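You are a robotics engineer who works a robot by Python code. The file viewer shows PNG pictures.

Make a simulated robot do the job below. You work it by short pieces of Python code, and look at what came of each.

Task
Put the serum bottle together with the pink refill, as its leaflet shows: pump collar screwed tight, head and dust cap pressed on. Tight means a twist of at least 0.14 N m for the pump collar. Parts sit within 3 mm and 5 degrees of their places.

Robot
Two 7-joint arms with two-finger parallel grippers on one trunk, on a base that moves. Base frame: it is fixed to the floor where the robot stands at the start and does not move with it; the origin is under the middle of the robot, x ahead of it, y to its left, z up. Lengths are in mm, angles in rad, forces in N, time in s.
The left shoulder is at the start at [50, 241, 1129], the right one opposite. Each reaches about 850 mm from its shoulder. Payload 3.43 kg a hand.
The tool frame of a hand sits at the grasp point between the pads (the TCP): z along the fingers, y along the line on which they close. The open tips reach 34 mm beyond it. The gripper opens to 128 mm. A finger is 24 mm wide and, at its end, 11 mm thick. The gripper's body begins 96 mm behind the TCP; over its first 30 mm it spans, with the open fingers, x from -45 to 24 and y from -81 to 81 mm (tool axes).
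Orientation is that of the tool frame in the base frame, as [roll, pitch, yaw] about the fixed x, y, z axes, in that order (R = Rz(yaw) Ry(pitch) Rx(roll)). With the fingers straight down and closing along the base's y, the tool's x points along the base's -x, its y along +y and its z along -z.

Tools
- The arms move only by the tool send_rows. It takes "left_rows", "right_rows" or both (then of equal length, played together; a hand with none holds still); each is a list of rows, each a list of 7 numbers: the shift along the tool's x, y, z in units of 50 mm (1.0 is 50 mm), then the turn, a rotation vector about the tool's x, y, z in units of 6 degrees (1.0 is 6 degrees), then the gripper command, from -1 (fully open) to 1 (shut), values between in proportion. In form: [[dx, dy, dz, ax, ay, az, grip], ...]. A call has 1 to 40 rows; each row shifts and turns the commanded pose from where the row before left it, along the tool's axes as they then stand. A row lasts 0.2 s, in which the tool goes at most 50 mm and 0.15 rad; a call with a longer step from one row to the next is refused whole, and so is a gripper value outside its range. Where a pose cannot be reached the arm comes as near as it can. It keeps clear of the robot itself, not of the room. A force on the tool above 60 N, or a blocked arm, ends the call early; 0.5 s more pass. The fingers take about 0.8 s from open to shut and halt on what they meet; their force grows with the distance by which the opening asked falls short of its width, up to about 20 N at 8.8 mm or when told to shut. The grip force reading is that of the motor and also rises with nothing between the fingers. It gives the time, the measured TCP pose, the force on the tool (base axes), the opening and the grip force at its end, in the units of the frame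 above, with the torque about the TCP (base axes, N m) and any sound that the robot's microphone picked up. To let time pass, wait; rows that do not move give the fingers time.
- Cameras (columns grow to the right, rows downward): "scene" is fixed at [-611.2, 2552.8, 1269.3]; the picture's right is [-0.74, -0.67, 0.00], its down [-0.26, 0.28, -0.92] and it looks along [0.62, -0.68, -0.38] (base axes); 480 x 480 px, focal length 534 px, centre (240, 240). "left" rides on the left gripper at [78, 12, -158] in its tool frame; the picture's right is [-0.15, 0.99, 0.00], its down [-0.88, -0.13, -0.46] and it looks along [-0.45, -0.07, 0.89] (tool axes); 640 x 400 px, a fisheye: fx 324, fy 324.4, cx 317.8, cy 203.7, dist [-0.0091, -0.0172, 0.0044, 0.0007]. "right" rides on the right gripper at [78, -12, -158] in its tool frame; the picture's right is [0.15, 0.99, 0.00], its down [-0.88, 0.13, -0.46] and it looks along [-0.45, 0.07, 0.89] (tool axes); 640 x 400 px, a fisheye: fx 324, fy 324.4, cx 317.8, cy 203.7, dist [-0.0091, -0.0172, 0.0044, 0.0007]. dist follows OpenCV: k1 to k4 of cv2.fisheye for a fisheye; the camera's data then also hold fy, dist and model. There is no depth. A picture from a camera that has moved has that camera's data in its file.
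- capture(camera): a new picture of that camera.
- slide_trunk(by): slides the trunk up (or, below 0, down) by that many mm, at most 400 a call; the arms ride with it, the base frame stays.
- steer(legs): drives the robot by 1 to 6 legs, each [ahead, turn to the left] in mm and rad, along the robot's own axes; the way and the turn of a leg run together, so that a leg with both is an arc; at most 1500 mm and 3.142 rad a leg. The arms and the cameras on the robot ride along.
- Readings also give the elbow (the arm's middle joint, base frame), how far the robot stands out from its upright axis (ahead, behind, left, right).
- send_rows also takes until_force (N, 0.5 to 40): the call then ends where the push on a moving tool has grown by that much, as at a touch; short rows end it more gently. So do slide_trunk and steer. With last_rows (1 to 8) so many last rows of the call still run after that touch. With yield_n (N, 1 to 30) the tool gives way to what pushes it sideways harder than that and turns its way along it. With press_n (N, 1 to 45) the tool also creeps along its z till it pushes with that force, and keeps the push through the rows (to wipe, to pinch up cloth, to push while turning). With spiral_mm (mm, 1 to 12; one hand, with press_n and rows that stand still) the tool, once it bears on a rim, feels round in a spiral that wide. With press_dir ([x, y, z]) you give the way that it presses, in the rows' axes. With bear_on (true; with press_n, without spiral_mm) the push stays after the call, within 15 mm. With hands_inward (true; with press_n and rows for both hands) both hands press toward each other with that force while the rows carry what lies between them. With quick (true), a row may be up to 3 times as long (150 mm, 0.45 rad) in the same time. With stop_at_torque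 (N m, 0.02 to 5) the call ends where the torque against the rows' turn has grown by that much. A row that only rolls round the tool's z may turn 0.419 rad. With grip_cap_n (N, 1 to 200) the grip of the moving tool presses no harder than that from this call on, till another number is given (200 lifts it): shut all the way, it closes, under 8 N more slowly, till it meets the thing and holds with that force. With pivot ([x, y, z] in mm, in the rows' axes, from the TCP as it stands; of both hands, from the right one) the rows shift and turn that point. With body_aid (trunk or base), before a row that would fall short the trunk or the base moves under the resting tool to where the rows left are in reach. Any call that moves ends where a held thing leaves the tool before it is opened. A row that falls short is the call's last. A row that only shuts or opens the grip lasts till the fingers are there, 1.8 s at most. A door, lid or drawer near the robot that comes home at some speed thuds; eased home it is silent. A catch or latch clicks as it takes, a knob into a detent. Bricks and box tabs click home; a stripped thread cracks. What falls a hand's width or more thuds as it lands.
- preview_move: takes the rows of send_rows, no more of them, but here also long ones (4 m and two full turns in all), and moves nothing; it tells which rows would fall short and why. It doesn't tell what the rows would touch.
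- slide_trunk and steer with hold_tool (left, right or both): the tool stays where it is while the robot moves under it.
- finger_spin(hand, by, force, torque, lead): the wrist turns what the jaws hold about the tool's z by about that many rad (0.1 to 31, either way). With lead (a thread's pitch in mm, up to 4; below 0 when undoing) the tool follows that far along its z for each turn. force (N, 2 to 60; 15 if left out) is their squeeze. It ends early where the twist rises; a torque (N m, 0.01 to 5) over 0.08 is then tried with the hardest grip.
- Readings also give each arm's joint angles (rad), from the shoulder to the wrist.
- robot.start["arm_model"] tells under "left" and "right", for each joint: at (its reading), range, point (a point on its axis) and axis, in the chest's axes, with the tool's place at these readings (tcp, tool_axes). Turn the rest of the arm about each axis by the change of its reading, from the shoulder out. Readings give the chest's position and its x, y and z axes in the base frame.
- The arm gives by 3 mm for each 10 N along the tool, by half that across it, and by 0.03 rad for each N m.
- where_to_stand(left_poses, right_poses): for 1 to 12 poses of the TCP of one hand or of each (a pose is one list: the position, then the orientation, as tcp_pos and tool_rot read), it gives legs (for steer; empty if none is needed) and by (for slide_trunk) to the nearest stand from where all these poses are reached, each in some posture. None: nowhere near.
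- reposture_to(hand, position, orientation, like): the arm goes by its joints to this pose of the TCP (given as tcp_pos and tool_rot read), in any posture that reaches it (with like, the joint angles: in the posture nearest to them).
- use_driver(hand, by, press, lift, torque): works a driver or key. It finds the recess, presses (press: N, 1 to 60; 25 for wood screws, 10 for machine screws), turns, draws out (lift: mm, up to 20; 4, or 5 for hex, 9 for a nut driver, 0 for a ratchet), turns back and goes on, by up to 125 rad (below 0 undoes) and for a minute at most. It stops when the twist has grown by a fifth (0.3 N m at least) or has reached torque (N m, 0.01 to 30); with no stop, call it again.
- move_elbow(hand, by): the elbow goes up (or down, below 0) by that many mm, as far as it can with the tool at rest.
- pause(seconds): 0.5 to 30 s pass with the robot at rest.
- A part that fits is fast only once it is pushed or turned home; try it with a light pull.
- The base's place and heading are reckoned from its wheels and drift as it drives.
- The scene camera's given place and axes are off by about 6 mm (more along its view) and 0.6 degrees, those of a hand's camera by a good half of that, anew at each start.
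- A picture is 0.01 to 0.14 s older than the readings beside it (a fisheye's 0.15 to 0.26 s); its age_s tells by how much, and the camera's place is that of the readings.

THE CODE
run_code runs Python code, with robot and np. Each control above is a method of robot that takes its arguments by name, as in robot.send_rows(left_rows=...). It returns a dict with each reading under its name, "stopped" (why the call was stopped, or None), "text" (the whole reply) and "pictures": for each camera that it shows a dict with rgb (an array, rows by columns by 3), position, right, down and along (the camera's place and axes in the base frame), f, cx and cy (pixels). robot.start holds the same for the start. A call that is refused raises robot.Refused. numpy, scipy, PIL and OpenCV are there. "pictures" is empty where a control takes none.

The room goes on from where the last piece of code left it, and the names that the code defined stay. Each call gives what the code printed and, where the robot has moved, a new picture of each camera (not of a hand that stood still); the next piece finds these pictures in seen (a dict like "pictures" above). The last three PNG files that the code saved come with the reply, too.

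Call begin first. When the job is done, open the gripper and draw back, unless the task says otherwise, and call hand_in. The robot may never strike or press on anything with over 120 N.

Request:
begin()

```text
The code runs in /workdir/runs/start0.
clock: 0.0
left_tcp_pos: [490.6, 262.5, 1055.0]
left_tool_rot: [3.141, 0.0, -3.138]
left_force: [0.2, 0.1, 0.6]
left_torque: [0.01, 0.02, 0.0]
left_opening: 128.0
left_grip_force: 0.1
left_joint angles: [1.868, 0.789, -1.485, 1.52, -1.368, 1.873, -2.368]
left_elbow: [271.8, 448.4, 1196.7]
right_tcp_pos: [427.7, -110.4, 1140.6]
right_tool_rot: [-3.141, -0.001, 3.141]
right_force: [0.2, -0.6, -0.4]
right_torque: [0.0, 0.0, -0.03]
right_opening: 128.1
right_grip_force: 0.1
right_joint angles: [1.96, 0.438, -1.293, 1.52, -1.206, 2.011, -1.927]
right_elbow: [314.8, -353.0, 1243.6]
trunk travel left (down, up): [-300.0, 101.0]
robot x, y, heading: [2.0, -1.2, 0.001]
stands out: [538.0, 280.0, 512.0, 424.0]
chest position: [-0.4, -0.8, 1129.1]
chest axes: [[1.0, 0.0, 0.0], [0.0, 1.0, 0.0], [0.0, 0.0, 1.0]]
at 0 s; pictures: scene, right, left
```

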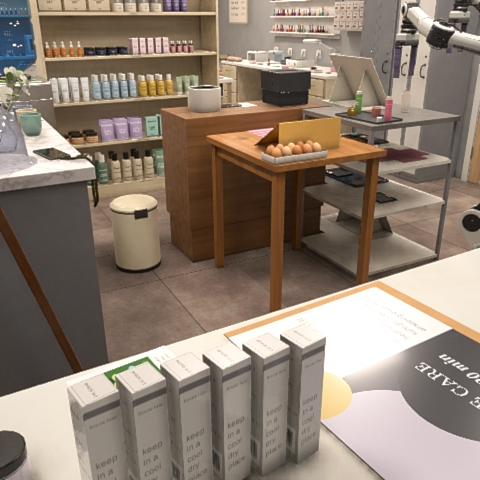

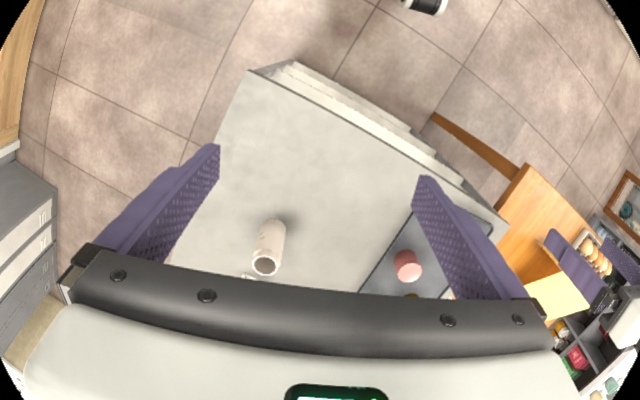

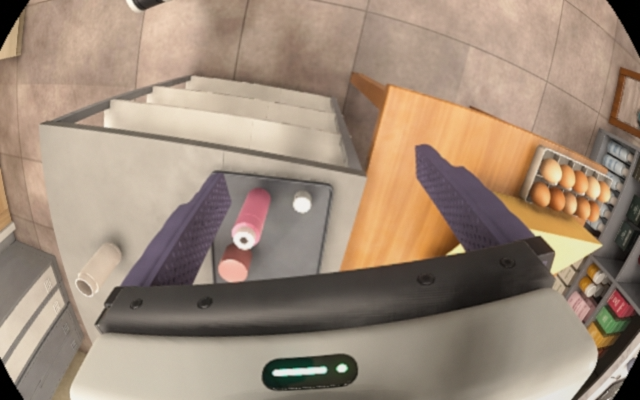

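```python
import numpy as np, cv2
from PIL import Image
print(robot.start.keys())
for k,v in robot.start['pictures'].items():
    print(k,{a:(b if a!='rgb' else b.shape) for a,b in v.items()})
print(robot.start['arm_model'])
print([m for m in dir(robot) if not m.startswith('_')])
s=robot.start['pictures']['scene']['rgb']
Image.fromarray(s[30:190,300:480]).resize((1080,960),Image.LANCZOS).save('a.png')
```

```text
dict_keys(['stopped', 'text', 'clock', 'left_tcp_pos', 'left_tool_rot', 'left_force', 'left_torque', 'left_opening', 'left_grip_force', 'left_joint angles', 'left_elbow', 'right_tcp_pos', 'right_tool_rot', 'right_force', 'right_torque', 'right_opening', 'right_grip_force', 'right_joint angles', 'right_elbow', 'trunk travel left (down, up)', 'robot x, y, heading', 'stands out', 'chest position', 'chest axes', 'pictures', 'arm_model'])
scene {'position': array([-611.2, 2552.8, 1269.3]), 'right': array([-0.7382, -0.6746,  0.    ]), 'down': array([-0.2567,  0.2809, -0.9248]), 'along': array([ 0.6239, -0.6826, -0.3806]), 'f': 534.4, 'cx': 240.0, 'cy': 240.0, 'age_s': 0.037, 'rgb': (480, 480, 3)}
right {'position': array([ 349. , -122.1, 1300.7]), 'right': array([-1.471e-01,  9.891e-01, -8.000e-04]), 'down': array([0.8804, 0.1312, 0.4558]), 'along': array([ 0.451 ,  0.0663, -0.8901]), 'f': 324.0, 'cx': 317.8, 'cy': 203.7, 'fy': 324.4, 'dist': array([-0.0091, -0.0172,  0.0044,  0.0007]), 'model': 'fisheye', 'age_s': 0.216, 'rgb': (400, 640, 3)}
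left {'position': array([ 412.8,  274. , 1214.2]), 'right': array([ 1.439e-01,  9.896e-01, -8.000e-04]), 'down': array([ 0.8807, -0.1276,  0.4563]), 'along': array([ 0.4514, -0.0664, -0.8899]), 'f': 324.0, 'cx': 317.8, 'cy': 203.7, 'fy': 324.4, 'dist': array([-0.0091, -0.0172,  0.0044,  0.0007]), 'model': 'fisheye', 'age_s': 0.221, 'rgb': (400, 640, 3)}
{'left': {'at': [1.86733, 0.78871, -1.48562, 1.52105, -1.36904, 1.87291, -2.36806], 'range': [[-1.15192, 2.96706], [-0.40143, 2.56563], [-2.56563, 2.56563], [0.03491, 2.51327], [-2.86234, 2.86234], [-2.00713, 2.00713], [-3.00197, 3.00197]], 'point': [[50.0, 176.8, 0.0], [50.0, 241.2, 0.0], [112.7, 307.1, 19.1], [271.9, 447.1, 69.6], [350.4, 398.0, 102.0], [490.0, 262.1, 162.7], [490.0, 262.1, 107.7]], 'axis': [[0.0, -1.0, 0.0], [-0.2922, 0.0, 0.9564], [-0.6739, -0.7095, -0.2059], [0.3488, -0.0599, -0.9353], [-0.684, 0.666, -0.2977], [0.6976, 0.7165, 0.0], [-0.0001, 0.0002, 1.0]], 'slides': [False, False, False, False, False, False, False], 'tcp': [490.0, 262.1, -73.3], 'tool_axes': [[-1.0, -0.0015, -0.0001], [-0.0015, 1.0, -0.0002], [0.0001, -0.0002, -1.0]]}, 'right': {'at': [1.96018, 0.43773, -1.29346, 1.51948, -1.20637, 2.00992, -1.92719], 'range': [[-1.15192, 2.96706], [-0.40143, 2.56563], [-2.56563, 2.56563], [0.03491, 2.51327], [-2.86234, 2.86234], [-2.00713, 2.00713], [-3.00197, 3.00197]], 'point': [[50.0, -176.7, 0.0], [50.0, -241.1, 0.0], [127.9, -280.6, 32.0], [315.2, -355.1, 114.8], [362.0, -283.1, 162.0], [426.4, -110.0, 248.8], [426.4, -110.0, 193.8]], 'axis': [[0.0, -1.0, 0.0], [0.3797, 0.0, -0.9251], [0.8379, -0.4239, 0.3439], [-0.4726, -0.248, 0.8457], [0.3158, 0.8482, 0.4252], [-0.9372, 0.3488, 0.0001], [-0.0001, 0.0001, -1.0]], 'slides': [False, False, False, False, False, False, False], 'tcp': [426.4, -110.0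, 12.8], 'tool_axes': [[-1.0, -0.0001, 0.0001], [-0.0001, 1.0, 0.0001], [-0.0001, 0.0001, -1.0]]}}
['Refused', 'start']
at 0 s; pictures: a.png
```

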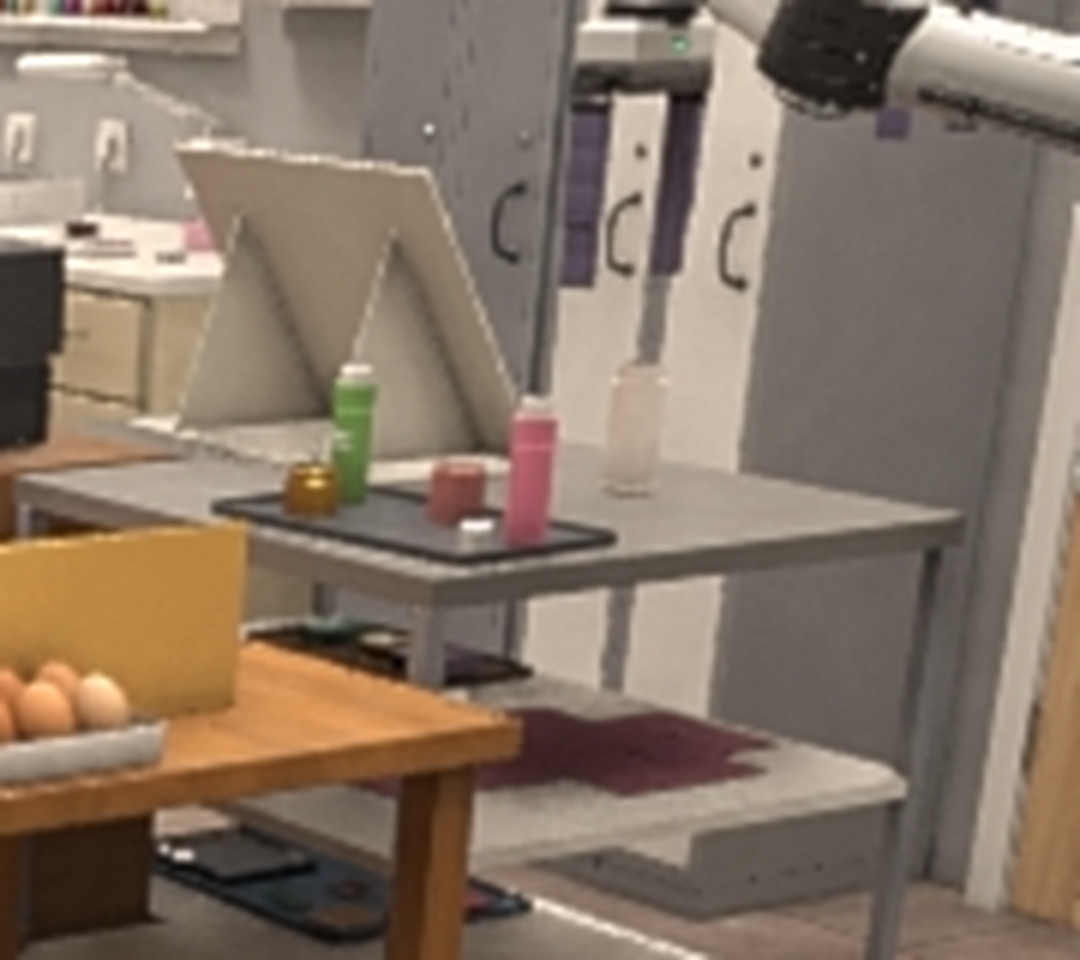

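```python
from scipy.spatial.transform import Rotation as Rot
np.set_printoptions(precision=3,suppress=True,linewidth=150)
last=robot.start
def upd(r):
    global last
    last=r; return r
def pose(h,r=None):
    r=r or last
    return np.array(r[h+'_tcp_pos'],float), Rot.from_euler('xyz',r[h+'_tool_rot']).as_matrix()
def ray(pic,u,v):
    if pic.get('model')=='fisheye':
        K=np.array([[pic['f'],0,pic['cx']],[0,pic['fy'],pic['cy']],[0,0,1]])
        x=(u-pic['cx'])/pic['f']; y=(v-pic['cy'])/pic['fy']; td=np.hypot(x,y); t=td; k=pic['dist']
        for i in range(30): t=td/(1+k[0]*t**2+k[1]*t**4+k[2]*t**6+k[3]*t**8)
        d=np.array([x/td*np.sin(t),y/td*np.sin(t),np.cos(t)]) if td>1e-9 else np.array([0,0,1.])
    else:
        d=np.array([(u-pic['cx'])/pic['f'],(v-pic['cy'])/pic['f'],1.])
    w=d[0]*pic['right']+d[1]*pic['down']+d[2]*pic['along']
    return np.array(pic['position'],float), w/np.linalg.norm(w)
def proj(pic,P):
    P=np.asarray(P,float); d=P-pic['position']
    x=d@pic['right'];y=d@pic['down'];z=d@pic['along']
    if pic.get('model')=='fisheye':
        r=np.hypot(x,y); t=np.arctan2(r,z);k=pic['dist']; td=t*(1+k[0]*t**2+k[1]*t**4+k[2]*t**6+k[3]*t**8)
        s=td/np.maximum(r,1e-9)
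        return np.stack([pic['cx']+pic['f']*x*s,pic['cy']+pic['fy']*y*s],-1)
    return np.stack([pic['cx']+pic['f']*x/z,pic['cy']+pic['f']*y/z],-1)
def tri(obs):
    A=np.zeros((3,3));b=np.zeros(3);rs=[]
    for pic,u,v in obs:
        o,d=ray(pic,u,v);M=np.eye(3)-np.outer(d,d);A+=M;b+=M@o;rs.append((o,M))
    P=np.linalg.solve(A,b)
    return P,[round(float(np.linalg.norm(M@(P-o))),1) for o,M in rs]
def onz(pic,u,v,z):
    o,d=ray(pic,u,v);return o+d*(z-o[2])/d[2]
def view(pic,target,fov=30,size=800,up=(0,0,1),name=None):
    # virtual pinhole view at a base-frame point
    a=np.asarray(target,float)-pic['position'];a/=np.linalg.norm(a)
    r=np.cross(a,up);r/=np.linalg.norm(r);dn=np.cross(a,r)
    f=size/2/np.tan(np.radians(fov/2))
    u,v=np.meshgrid(np.arange(size),np.arange(size))
    D=a+((u-size/2)/f)[...,None]*r+((v-size/2)/f)[...,None]*dn
    uv=proj(pic,pic['position']+D*100).astype(np.float32)
    im=cv2.remap(pic['rgb'],uv[...,0],uv[...,1],cv2.INTER_CUBIC)
    out=dict(position=np.array(pic['position']),right=r,down=dn,along=a,f=f,cx=size/2,cy=size/2,rgb=im)
    if name: Image.fromarray(im).save(name)
    return out
def crop(pic,u0,v0,u1,v1,s,name):
    im=pic['rgb'][v0:v1,u0:u1]
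    Image.fromarray(im).resize(((u1-u0)*s,(v1-v0)*s),Image.BICUBIC).save(name)
P0=robot.start['pictures']
print('pink top',tri([(P0['scene'],300+535/6,30+400/6),(P0['left'],245,238)]))
print('pink bot',tri([(P0['scene'],300+528/6,30+538/6),(P0['left'],258,198)]))
print('cap top',tri([(P0['scene'],300+458/6,30+465/6),(P0['left'],234,270),(P0['right'],408,272)]))
print('bottle top',tri([(P0['scene'],300+640/6,30+365/6),(P0['left'],87,285),(P0['right'],265,265)]))
print('head',tri([(P0['scene'],300+477/6,30+525/6),(P0['left'],302,203)]))
print('corner',tri([(P0['scene'],300+962/6,30+513/6),(P0['left'],41,124),(P0['right'],250,70)]))
print('corner2',tri([(P0['scene'],300+435/6,30+585/6),(P0['left'],365,174),(P0['right'],508,226)]))
```

```text
pink top (array([599.054, 173.881, 931.906]), [12.8, 12.8])
pink bot (array([598.446, 169.493, 826.876]), [9.2, 9.2])
cap top (array([697.445, 104.386, 855.196]), [18.6, 11.1, 10.8])
bottle top (array([ 669.77 , -149.111,  913.88 ]), [19.5, 13.4, 11.3])
head (array([609.804, 229.989, 841.537]), [11.5, 11.5])
corner (array([ 399.344, -207.802,  817.812]), [12.1, 11.3, 13.7])
corner2 (array([595.669, 314.312, 804.751]), [12.9, 10.2, 5.3])
at 0 s; pictures: none, as the robot has not moved
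```

```python
print(onz(P0['scene'],300+180/6,30+425/6,815),onz(P0['scene'],300+530/6,30+455/6,815),onz(P0['scene'],300+20/6,30+480/6,815))
grip={'left':-1.,'right':-1.}
def gval(mm): return float(np.clip(1-2*mm/128,-1,1))
def mkrows(p0,R0,p1,R1,g,step=30,astep=0.12,n=None):
    rv=Rot.from_matrix(R0.T@R1).as_rotvec()
    if n is None: n=int(max(1,np.ceil(np.linalg.norm(p1-p0)/step),np.ceil(np.linalg.norm(rv)/astep)))
    rows=[];R=R0.copy();dR=Rot.from_rotvec(rv/n).as_matrix()
    for i in range(n):
        d=R.T@((p1-p0)/n)
        rows.append([*(d/50),*(rv/n/np.radians(6)),g]);R=R@dR
    return [[float(x) for x in r] for r in rows]
def show(r,hs=('left','right')):
    print('t',r['clock'],'stopped',r['stopped'])
    for h in hs:
        if h+'_tcp_pos' in r: print(h,r[h+'_tcp_pos'],r[h+'_tool_rot'],'F',r[h+'_force'],'T',r[h+'_torque'],'open',r[h+'_opening'],'gf',r[h+'_grip_force'],'q',r[h+'_joint angles'])
def move(h,p=None,R=None,g=None,step=30,astep=0.12,pad=0,prev=False,quiet=False,**kw):
    p0,R0=pose(h)
    p=p0 if p is None else np.array(p,float); R=R0 if R is None else R
    gg=grip[h] if g is None else g
    rows=mkrows(p0,R0,p,R,gg,step,astep)+[[0,0,0,0,0,0,gg]]*pad
    if prev:
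        r=robot.preview_move(**{h+'_rows':rows});print(r['text']);return r
    grip[h]=gg
    r=upd(robot.send_rows(**{h+'_rows':rows},**kw))
    if not quiet: show(r,(h,))
    return r
RD=np.diag([-1.,1,-1])
def ori(yaw=0,tilt=0,roll=0):
    # yaw about base z (deg), tilt: fingers from down to forward (deg), roll about tool z
    return Rot.from_euler('z',yaw,degrees=True).as_matrix()@Rot.from_euler('y',-tilt,degrees=True).as_matrix()@RD@Rot.from_euler('z',roll,degrees=True).as_matrix()
print(ori(0,90))
r=move('right',[560,-110,1130],ori(-10,50),prev=True)
```

```text
[1229.922 -272.991  815.   ] [ 868.588 -325.603  815.   ] [1136.933  127.37   815.   ]
[[-0.  0.  1.]
 [ 0.  1.  0.]
 [-1.  0. -0.]]
every row is in reach
at 0 s; pictures: scene
```

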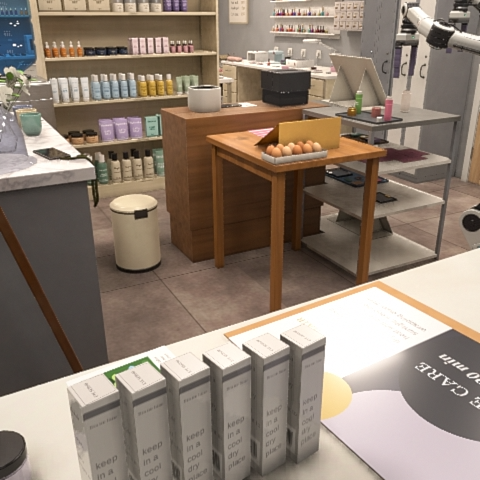

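```python
r=move('right',[560,-110,1130],ori(-10,50))
print(r['text']); print(r['pictures'].keys())
```

```text
t 2.0 stopped None
right [559.7, -109.2, 1129.7] [3.141, 0.871, 2.963] F [0.4, -0.5, 0.2] T [-0.01, -0.01, -0.02] open 128.1 gf 0.0 q [2.122, 0.471, -1.703, 1.841, -1.939, 1.524, -1.602]
clock: 2.0
left_tcp_pos: [490.8, 262.6, 1054.9]
left_tool_rot: [3.141, 0.0, -3.138]
left_force: [-0.6, -0.6, 0.2]
left_torque: [-0.01, 0.0, 0.0]
left_opening: 128.0
left_grip_force: 0.1
left_joint angles: [1.869, 0.787, -1.485, 1.52, -1.368, 1.874, -2.368]
left_elbow: [271.8, 448.4, 1196.7]
right_tcp_pos: [559.7, -109.2, 1129.7]
right_tool_rot: [3.141, 0.871, 2.963]
right_force: [0.4, -0.5, 0.2]
right_torque: [-0.01, -0.01, -0.02]
right_opening: 128.1
right_grip_force: 0.0
right_joint angles: [2.122, 0.471, -1.703, 1.841, -1.939, 1.524, -1.602]
right_elbow: [292.6, -366.0, 1274.6]
right joints allow a turn about the tool's z of: [4.887, -1.396]
trunk travel left (down, up): [-300.0, 101.0]
robot x, y, heading: [2.0, -1.2, 0.001]
stands out: [605.0, 280.0, 512.0, 423.0]
chest position: [-0.4, 1.2, 1128.8]
chest axes: [[1.0, 0.0, -0.0002], [0.0, 1.0, -0.0001], [0.0002, 0.0001, 1.0]]
dict_keys([])
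at 2 s; pictures: scene, right
```

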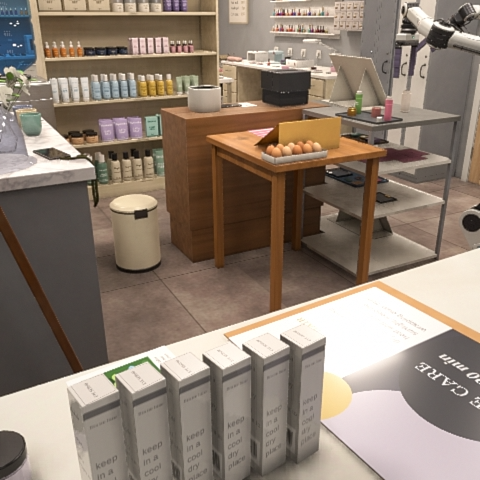

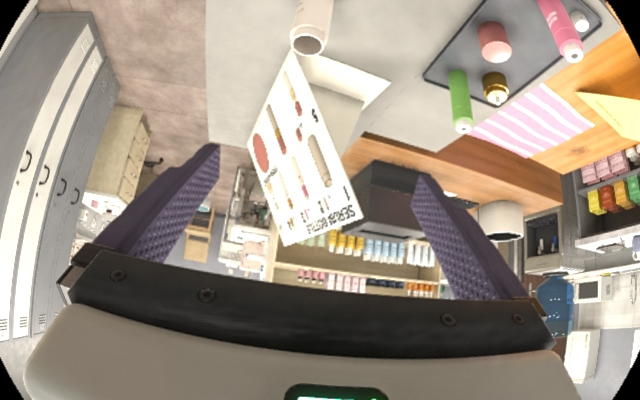

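```python
P1=dict(seen)
print('top left',tri([(P0['scene'],300+430/6,30+170/6),(P1['right'],365,219)]))
print('top right',tri([(P0['scene'],300+178/6,30+147/6),(P1['right'],283,246)]))
print('bl',tri([(P0['scene'],300+530/6,30+440/6),(P1['right'],292,50)]))
print('bottle top',tri([(P1['right'],310,44),(P0['left'],87,285),(P0['right'],265,265)]))
print('pink top',tri([(P1['right'],573,55),(P0['left'],245,238)]))
v=view(P1['right'],onz(P1['right'],305,160,930),40,900,name='a.png')
v=view(P1['right'],onz(P1['right'],505,70,850),40,900,name='b.png')
```

```text
top left (array([ 858.738,  -70.759, 1082.718]), [2.7, 2.7])
top right (array([1249.635, -267.727, 1089.206]), [8.1, 8.1])
bl (array([ 797.448, -202.584,  839.736]), [11.9, 11.9])
bottle top (array([ 675.04 , -155.667,  902.46 ]), [12.6, 8.7, 5.2])
pink top (array([610.49 , 159.098, 911.546]), [11.1, 11.1])
at 2 s; pictures: a.png, b.png
```

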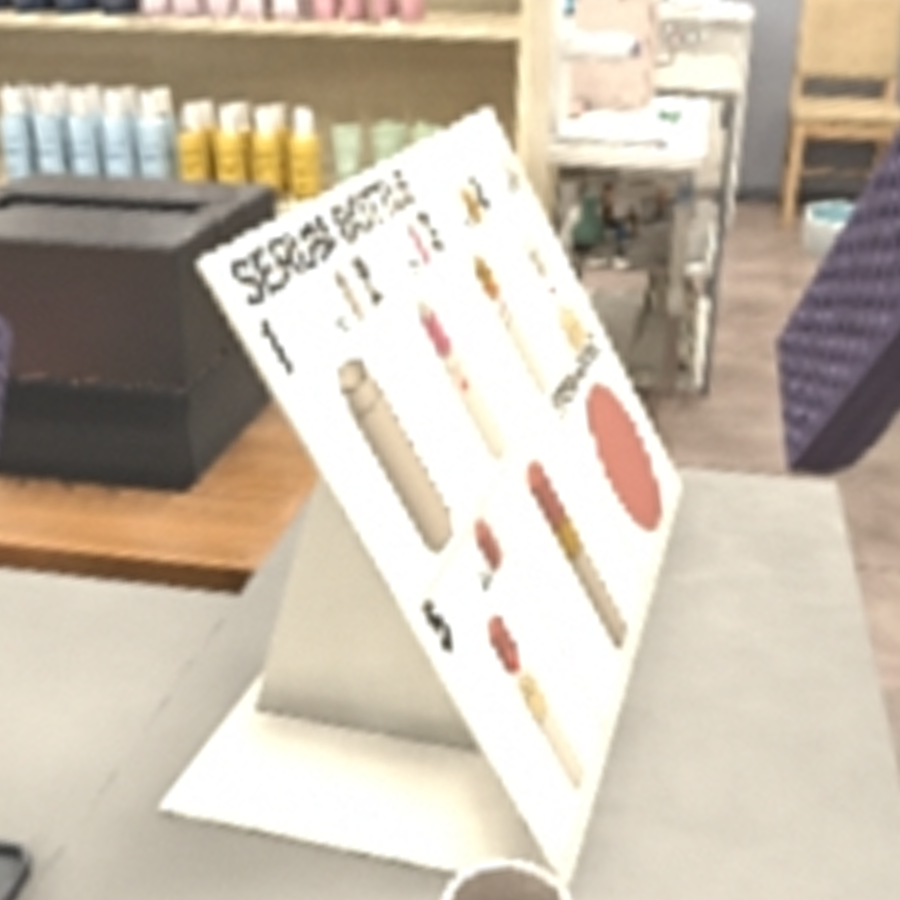

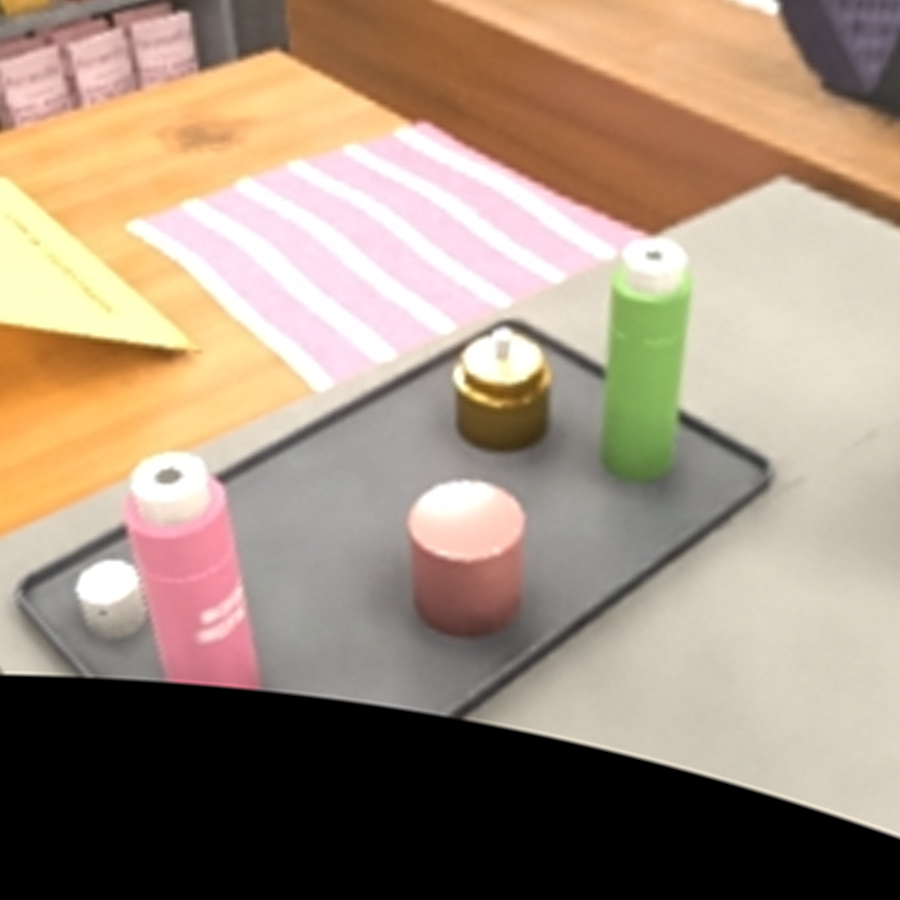

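```python
r=move('right',[790,-440,1090],ori(42,55),prev=True)
```

```text
right hand would fall short: row 9, 10, 11, 12, 13, 14 (row 9: joint 7 at its end (1 is at the shoulder); short by 26.0 mm and 0.052 rad; no clear posture reaches the last pose from here; it does with the base 200.0 mm ahead and 0.0 to the left; with body_aid the robot looks for a place from which the rows are in reach)
at 2 s; pictures: scene
```

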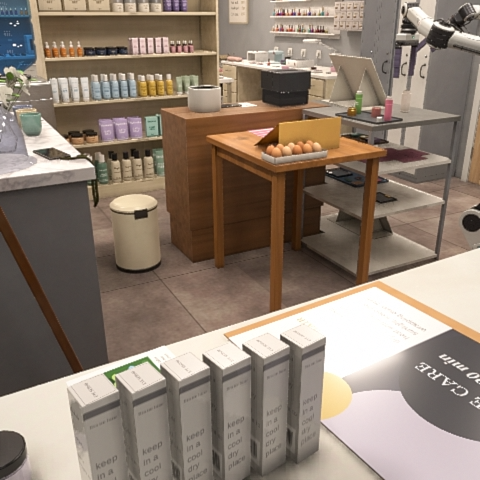

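```python
print(onz(P0['right'],425,5,80),onz(P0['left'],140,5,80))
for uv in [(250,70),(508,226)]: print(onz(P0['right'],*uv,810))
for uv in [(41,124),(365,174)]: print(onz(P0['left'],*uv,810))
for p,R in [([700,-430,1110],ori(35,55)),([720,-430,1110],ori(35,55,-60)),([700,-430,1110],ori(35,55,60)),([680,-430,1110],ori(25,55))]:
    r=move('right',p,R,prev=True)
```

```text
[ 87.879 241.425  80.   ] [  75.119 -344.139   80.   ]
[ 390.276 -219.054  810.   ]
[590.942 302.819 810.   ]
[ 400.027 -199.531  810.   ]
[582.384 313.477 810.   ]
right hand would fall short: row 9, 10, 11, 12 (row 9: joint 7 at its end (1 is at the shoulder); short by 26.0 mm and 0.07 rad; another posture of the arm reaches the last pose; with body_aid the robot looks for a place from which the rows are in reach)
right hand would fall short: row 8, 9, 10, 11, 12, 13, 14 (row 8: joint 7 at its end (1 is at the shoulder); short by 14.0 mm and 0.07 rad; another posture of the arm reaches the last pose; with body_aid the robot looks for a place from which the rows are in reach)
every row is in reach
right hand would fall short: row 10, 11, 12 (row 10: joint 7 at its end (1 is at the shoulder); short by 20.0 mm and 0.035 rad; another posture of the arm reaches the last pose; with body_aid the robot looks for a place from which the rows are in reach)
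at 2 s; pictures: scene
```

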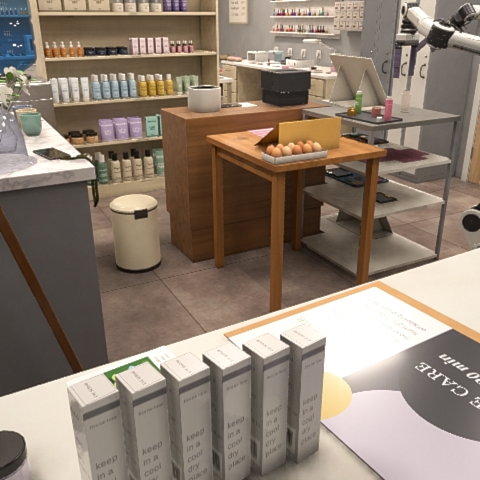

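```python
r=move('right',[720,-430,1100],ori(35,62,60))
pic=robot.capture(camera='right')['pictures']['right'];P2={'right':pic}
v=view(pic,[1020,-230,960],60,1000,name='a.png')
```

```text
t 5.8 stopped None
right [720.9, -429.3, 1102.9] [2.123, 0.458, 2.453] F [-0.4, -0.5, 0.2] T [0.0, 0.0, -0.01] open 128.1 gf 0.1 q [1.475, 0.749, -0.66, 0.604, -1.496, 1.262, -3.016]
at 6 s; pictures: scene, right, a.png
```

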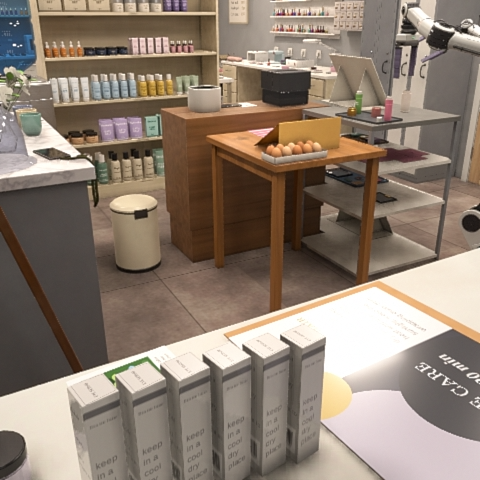

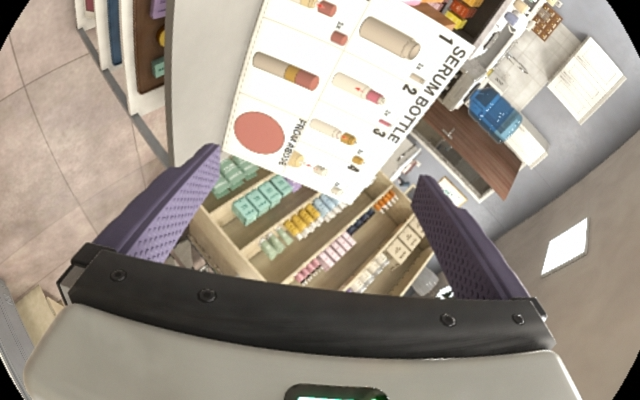

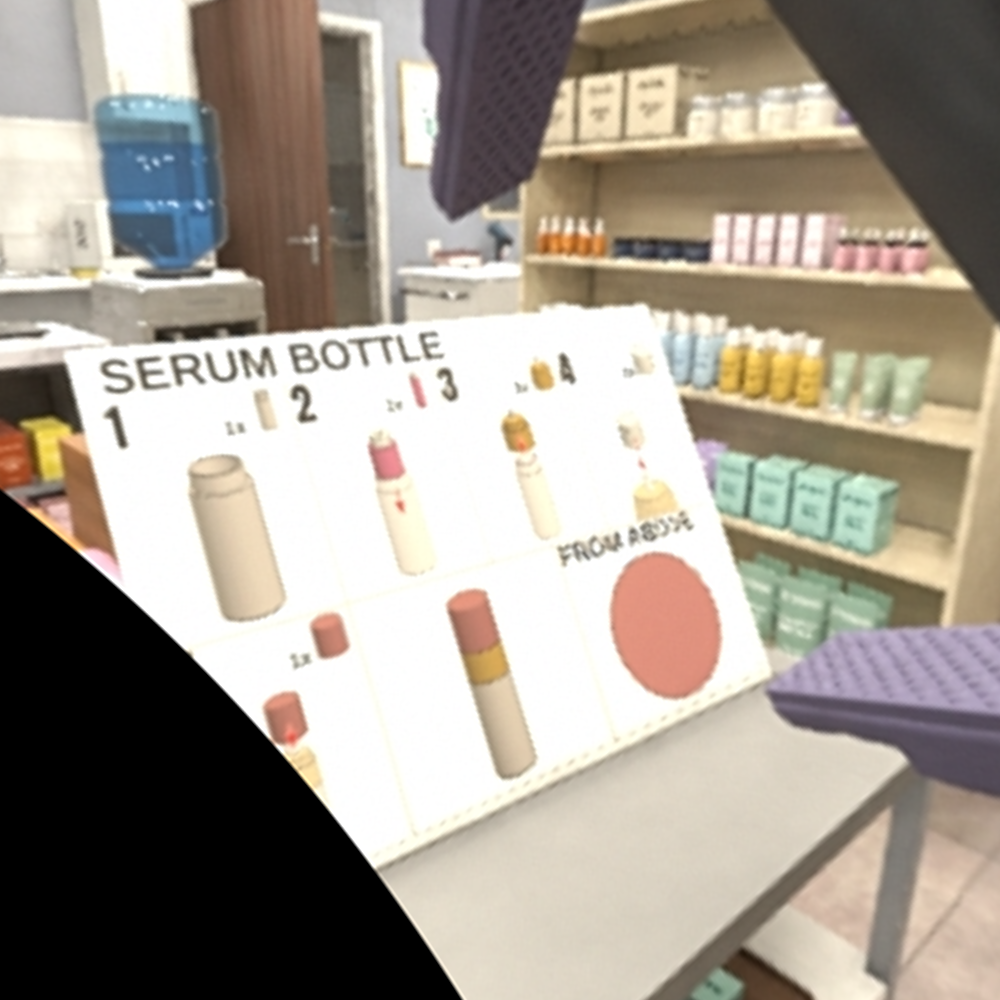

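```python
v=view(P2['right'],onz(P2['right'],345,125,1000) if False else P2['right']['position']+ray(P2['right'],350,130)[1]*500,26,1000,name='a.png')
AM=robot.start['arm_model']
def fk(h,q,full=False):
    m=AM[h];R=np.eye(3);t=np.zeros(3);pts=[];axs=[]
    for i in range(7):
        a=np.array(m['axis'][i]);a=a/np.linalg.norm(a);p=np.array(m['point'][i])
        pts.append(R@p+t);axs.append(R@a)
        Ri=Rot.from_rotvec(a*(q[i]-m['at'][i])).as_matrix()
        t=t+R@(p-Ri@p);R=R@Ri
    P=R@np.array(m['tcp'])+t;Rt=R@np.array(m['tool_axes']).T
    return (P,Rt,np.array(pts),np.array(axs)) if full else (P,Rt)
P,Rt=fk('right',last['right_joint angles']);print(P+last['chest position'],Rot.from_matrix(Rt).as_euler('xyz'))
for h in ('left','right'):
    P,Rt,pts,axs=fk(h,[0]*7,True);print(h,P,Rt,pts,axs)
```

```text
[ 720.385 -428.447 1103.538] [2.123 0.459 2.455]
left [  49.908  241.295 -846.067] [[-1.  0. -0.]
 [ 0.  1.  0.]
 [ 0.  0. -1.]] [[  50.     176.8      0.   ]
 [  50.     241.2      0.   ]
 [  49.944  241.143  -92.946]
 [  69.863  241.252 -309.967]
 [  49.876  241.245 -406.005]
 [  49.926  241.238 -610.067]
 [  49.935  241.24  -665.067]] [[ 0. -1.  0.]
 [ 1.  0. -0.]
 [ 0. -0.  1.]
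 [-0. -1. -0.]
 [ 0. -0.  1.]
 [-0. -1. -0.]
 [ 0. -0.  1.]]
right [  50.127 -241.207 -846.003] [[-1.  0.  0.]
 [ 0.  1. -0.]
 [-0. -0. -1.]] [[  50.    -176.7      0.   ]
 [  50.    -241.1      0.   ]
 [  50.033 -241.178  -93.02 ]
 [  70.115 -241.168 -310.008]
 [  50.092 -241.115 -405.931]
 [  50.081 -241.166 -610.003]
 [  50.09  -241.166 -665.003]] [[ 0. -1.  0.]
 [-1.  0. -0.]
 [ 0. -0. -1.]
 [-0. -1.  0.]
 [ 0. -0. -1.]
 [-0. -1.  0.]
 [ 0. -0. -1.]]
at 6 s; pictures: a.png
```

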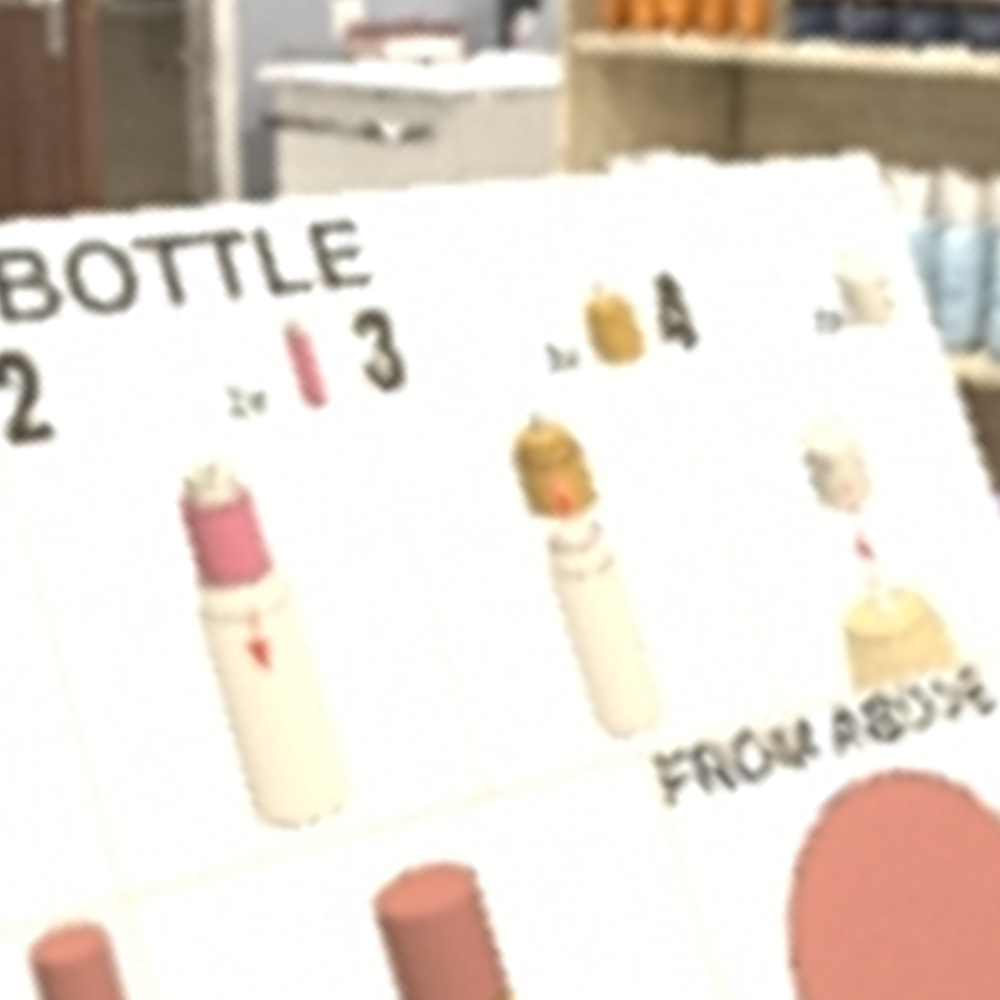

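```python
r=move('right',[560,-200,1130],ori(0,30))
r=move('right',[400,-200,1100],ori(-20,-30),prev=True)
r=move('left',[580,220,1060],ori(-15,30),prev=True)
```

```text
t 8.4 stopped None
right [558.5, -201.5, 1129.8] [3.141, 0.528, 3.141] F [-0.2, -0.3, 0.7] T [0.0, 0.02, -0.01] open 128.1 gf 0.0 q [1.705, 0.654, -1.086, 1.658, -1.868, 1.822, -2.251]
every row is in reach
every row is in reach
at 8 s; pictures: scene, right
```

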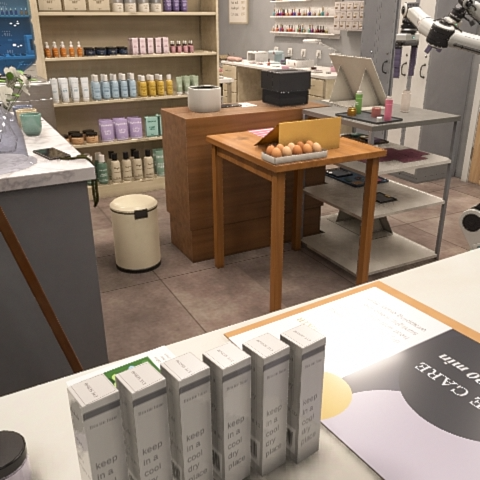

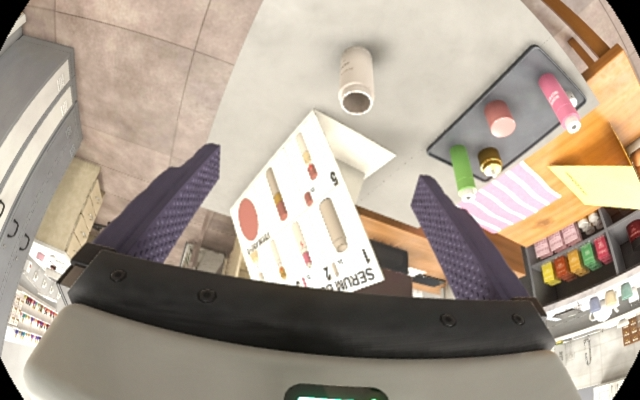

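```python
P3=dict(seen)
r=move('right',[380,-200,1100],ori(-20,-30))
r=move('left',[580,220,1060],ori(-15,25))
print(r['stands out'])
```

```text
t 10.9 stopped None
right [381.6, -198.7, 1100.0] [3.141, -0.52, 2.794] F [-0.6, 0.5, -0.5] T [0.0, 0.01, -0.02] open 128.1 gf 0.1 q [2.037, 0.726, -1.703, 1.497, -0.728, 1.962, -1.859]
t 12.4 stopped None
left [578.0, 218.4, 1060.1] [3.139, 0.434, 2.876] F [0.2, 1.0, -0.3] T [0.02, 0.01, 0.02] open 128.0 gf 0.1 q [1.801, 0.78, -1.44, 1.587, -1.628, 1.491, -2.588]
[622.0, 280.0, 511.0, 498.0]
at 12 s; pictures: scene, right, left
```

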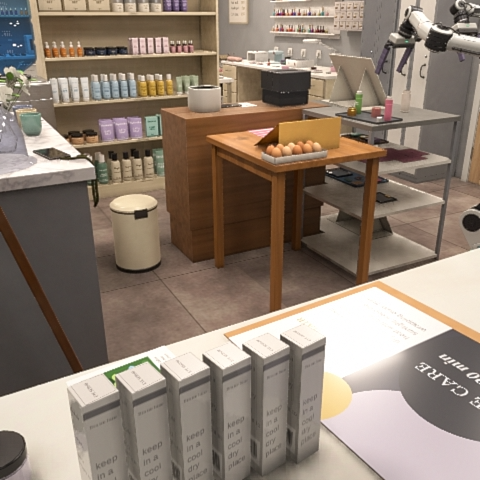

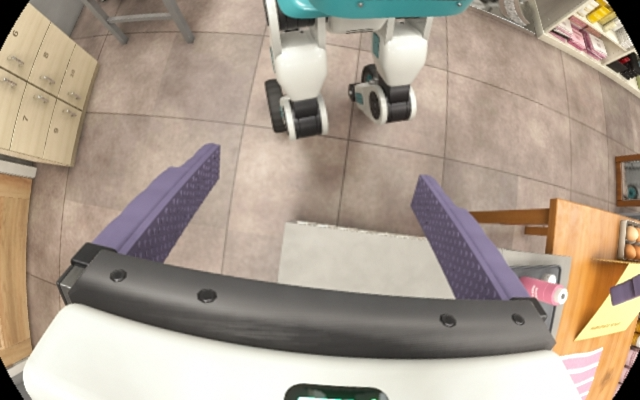

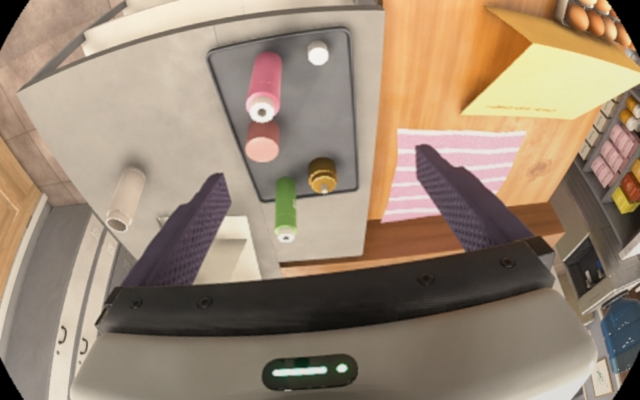

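```python
P4=dict(seen)
print('knee L',tri([(P4['right'],398,112),(P0['right'],425,2),(P0['left'],142,2)]))
print('knee L scene',tri([(P4['right'],412,108),(P4['scene'],472,222)]))
crop(P4['left'],200,20,380,260,4,'a.png')
crop(P3['right'],420,40,600,220,5,'b.png')
crop(P1['right'],440,0,620,150,5,'c.png')
```

```text
knee L (array([246.002,  22.504, 741.611]), [15.2, 28.7, 21.9])
knee L scene (array([148.516, 180.879, 426.025]), [7.8, 7.8])
at 12 s; pictures: a.png, b.png, c.png
```

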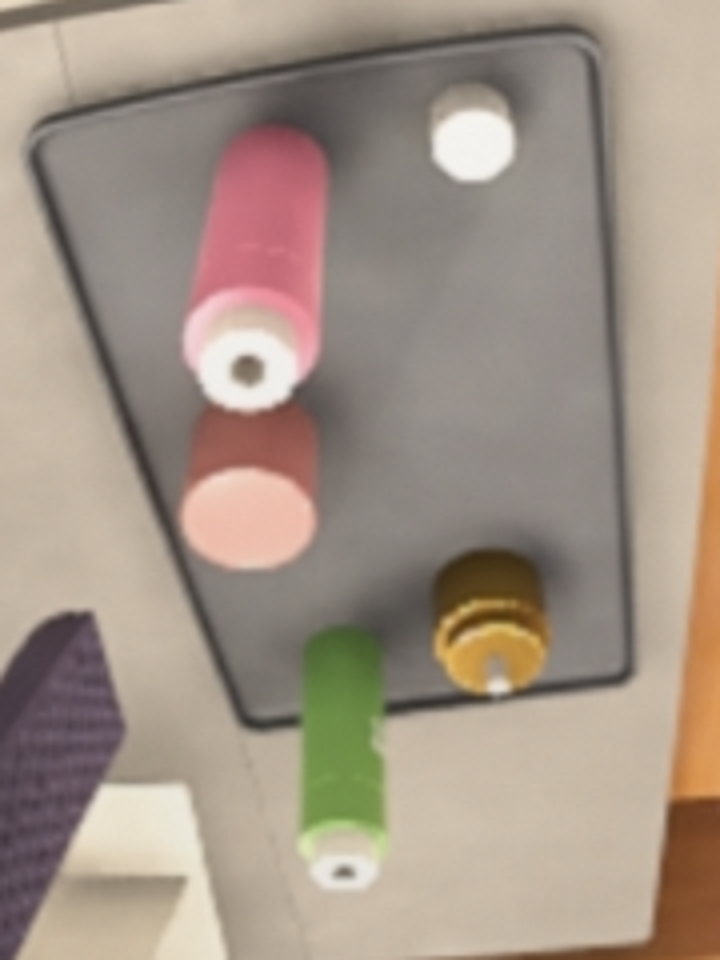

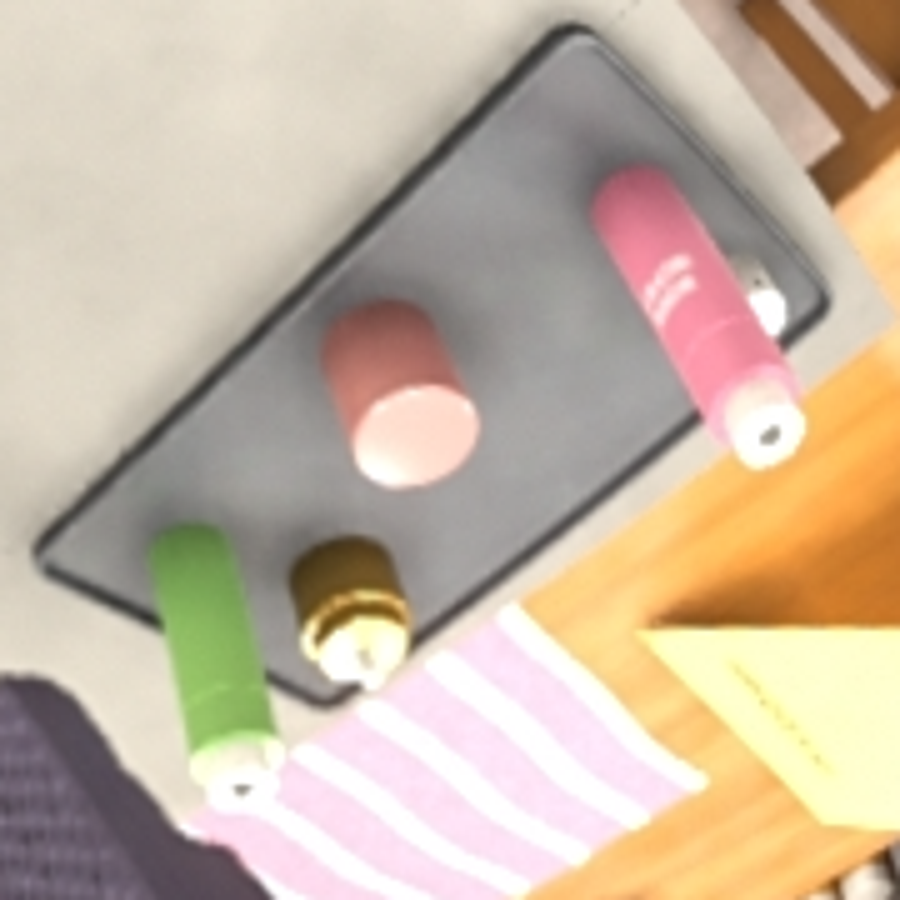

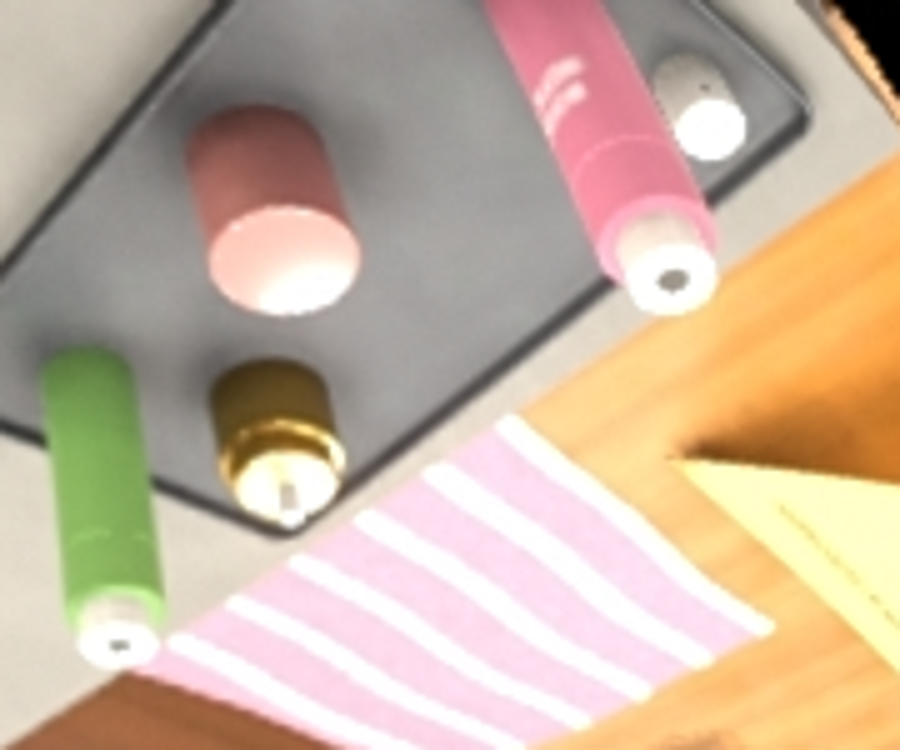

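```python
def A(x,y): return (P4['left'],200+x/4-0.5,20+y/4-0.5)
def B(x,y): return (P3['right'],420+x/5-0.5,40+y/5-0.5)
def C(x,y): return (P1['right'],440+x/5-0.5,0+y/5-0.5)
print('pink hole',tri([A(247,369),B(769,433),C(673,279)]))
print('green hole',tri([A(344,872),B(241,790),C(120,645)]))
print('cap top',tri([A(249,518),B(416,436),C(284,260)]))
print('stem top',tri([A(499,685),B(371,682),C(293,518)]))
print('head top',tri([A(473,146),C(711,126)]))
print('tray c1',tri([A(30,135),B(572,25)]))
print('tray c2',tri([A(597,35),B(830,305),C(808,112)]))
print('tray c3',tri([A(631,680),B(330,706),C(288,536)]))
print('tray c4',tri([A(250,728),B(35,560)]))
print('bottle',tri([(P4['left'],117.5,224),(P3['right'],356.5,102),(P1['right'],309.5,44.5)]))
print('corner R',tri([(P4['left'],17,93),(P4['right'],286,223),(P0['right'],250,70)]))
print('corner L',tri([(P4['left'],384,9),(P4['right'],571,256),(P0['left'],365,174)]))
print('knees',onz(P4['right'],308,137,430),onz(P4['right'],398,122,430))
print('wood table',tri([(P4['right'],552,199),(P0['left'],390,86),(P0['right'],527,165)]))
```

```text
pink hole (array([605.178, 159.005, 919.769]), [6.5, 5.5, 11.2])
green hole (array([814.377,  77.572, 922.068]), [9.3, 4.3, 13.4])
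cap top (array([698.917, 101.216, 854.095]), [8.3, 6.0, 14.0])
stem top (array([808.065, 146.637, 865.211]), [10.7, 4.9, 15.1])
head top (array([621.865, 219.254, 826.921]), [10.1, 10.1])
tray c1 (array([551.061, 103.319, 810.144]), [1.3, 1.3])
tray c2 (array([604.149, 263.315, 817.475]), [8.7, 7.3, 15.4])
tray c3 (array([879.171, 182.432, 821.629]), [10.6, 7.0, 17.5])
tray c4 (array([831.278,  22.349, 809.36 ]), [0.2, 0.2])
bottle (array([ 672.413, -152.929,  909.351]), [4.9, 5.4, 9.9])
corner R (array([ 396.387, -225.649,  792.184]), [5.9, 2.0, 5.5])
corner L (array([592.622, 315.03 , 797.854]), [1.4, 3.3, 4.7])
knees [ 188.928 -132.231  430.   ] [192.188 126.396 430.   ]
wood table (array([482.798, 379.617, 700.776]), [2.3, 0.7, 2.7])
at 12 s; pictures: none, as the robot has not moved
```

```python
r=move('left',[430,220,1080],ori(0,10))
r=move('right',[380,-200,1100],ori(0,-25))
r=upd(robot.steer(legs=[[0,0.87],[160,0],[0,-1.224],[60,0]]))
show(r);print(r['robot x, y, heading'],r['stands out'],r['chest position'],r['chest axes'])
def snap(*cams):
    upd(robot.pause(seconds=0.5))
    out={}
    for c in cams:
        out[c]=robot.capture(camera=c)['pictures'][c]
    return out
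P5=snap('left','right','scene')
```

```text
t 14.0 stopped None
left [431.1, 221.2, 1080.5] [-3.137, 0.177, -3.137] F [0.9, 0.3, -0.5] T [0.01, 0.0, -0.02] open 128.0 gf 0.1 q [1.943, 0.876, -1.414, 1.902, -1.346, 1.813, -2.075]
t 14.9 stopped None
right [379.2, -200.8, 1098.8] [-3.136, -0.444, 3.138] F [-1.2, 0.3, 0.6] T [0.04, -0.02, 0.01] open 128.1 gf 0.0 q [2.183, 0.63, -1.878, 1.518, -0.742, 1.958, -2.217]
t 22.5 stopped None
left [640.5, 164.9, 1078.6] [-3.138, 0.177, 2.794] F [1.0, 0.2, -0.8] T [0.0, 0.0, 0.0] open 128.0 gf 0.0 q [1.941, 0.873, -1.414, 1.901, -1.346, 1.813, -2.075]
right [447.4, -213.6, 1098.8] [3.142, -0.446, 2.793] F [-0.6, 0.3, -0.2] T [0.03, 0.02, 0.0] open 128.1 gf 0.1 q [2.176, 0.635, -1.873, 1.518, -0.744, 1.958, -2.217]
[157.8, 102.2, -0.348] [539.0, 280.0, 531.0, 480.0] [159.1, 104.2, 1128.7] [[0.9402, -0.3407, -0.0005], [0.3407, 0.9402, 0.0], [0.0005, -0.0002, 1.0]]
at 23 s; pictures: scene, right, left
```

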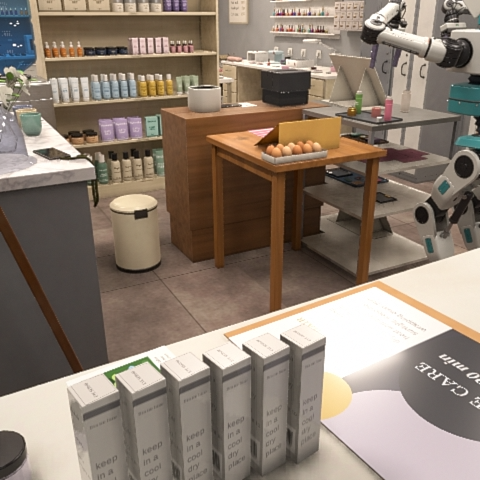

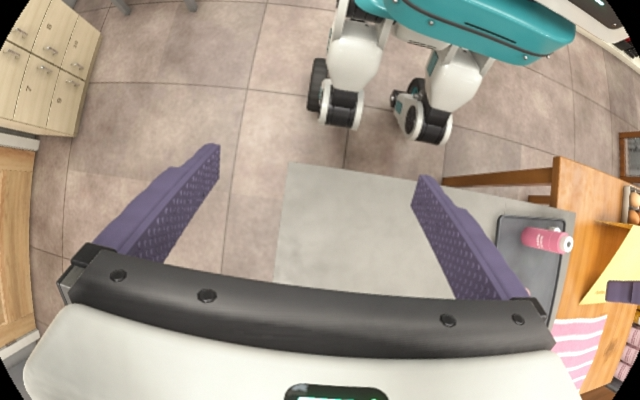

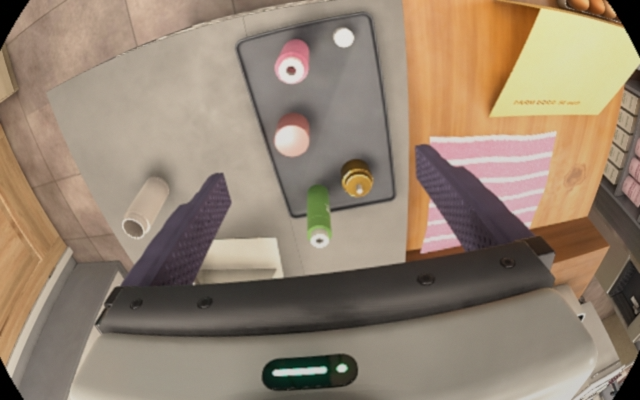

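```python
r=upd(robot.steer(legs=[[50,0]],until_force=10))
show(r);print(r['robot x, y, heading'],r['stands out'],r['chest position'],r['chest axes'])
bx,by,bh=r['robot x, y, heading']
RW=Rot.from_euler('z',bh).as_matrix();OW=np.array([bx,by,0.])
def W(x,y,z): return OW+RW@np.array([x,y,z],float)
def toW(P): return RW.T@(np.asarray(P,float)-OW)
HD=np.degrees(bh)
def oriW(yaw=0,tilt=0,roll=0): return ori(yaw+HD,tilt,roll)
for n,P in dict(pink=(605,159,920),green=(814,77,922),cap=(699,101,854),stem=(808,147,865),head=(622,219,827),bottle=(672,-153,909),lf=(797,-203,840),lft=(859,-71,1083),cR=(396,-226,792),cL=(593,315,798)).items(): print(n,toW(P))
P6=snap('left','right','scene')
```

```text
t 24.5 stopped None
left [686.8, 147.7, 1080.1] [-3.137, 0.176, 2.794] F [-0.4, 1.0, -0.1] T [0.0, -0.02, -0.02] open 128.0 gf 0.0 q [1.941, 0.873, -1.414, 1.901, -1.346, 1.813, -2.075]
right [495.7, -230.6, 1098.4] [3.14, -0.447, 2.792] F [1.0, 0.3, 0.2] T [-0.01, -0.02, 0.0] open 128.1 gf 0.1 q [2.176, 0.635, -1.873, 1.518, -0.744, 1.958, -2.217]
[204.6, 89.9, -0.348] [539.0, 280.0, 531.0, 480.0] [207.3, 87.3, 1128.7] [[0.9403, -0.3405, -0.0003], [0.3405, 0.9403, 0.0], [0.0003, -0.0001, 1.0]]
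pink [352.834 201.502 920.   ]
green [577.27 195.69 922.  ]
cap [460.979 179.034 854.   ]
stem [547.758 259.448 865.   ]
head [348.354 263.702 827.   ]
bottle [522.216 -68.948 909.   ]
lf [656.774 -73.323 840.   ]
lft [ 670.043   71.907 1083.   ]
cR [ 287.655 -231.693  792.   ]
cL [288.355 344.058 798.   ]
at 25 s; pictures: scene, right, left
```

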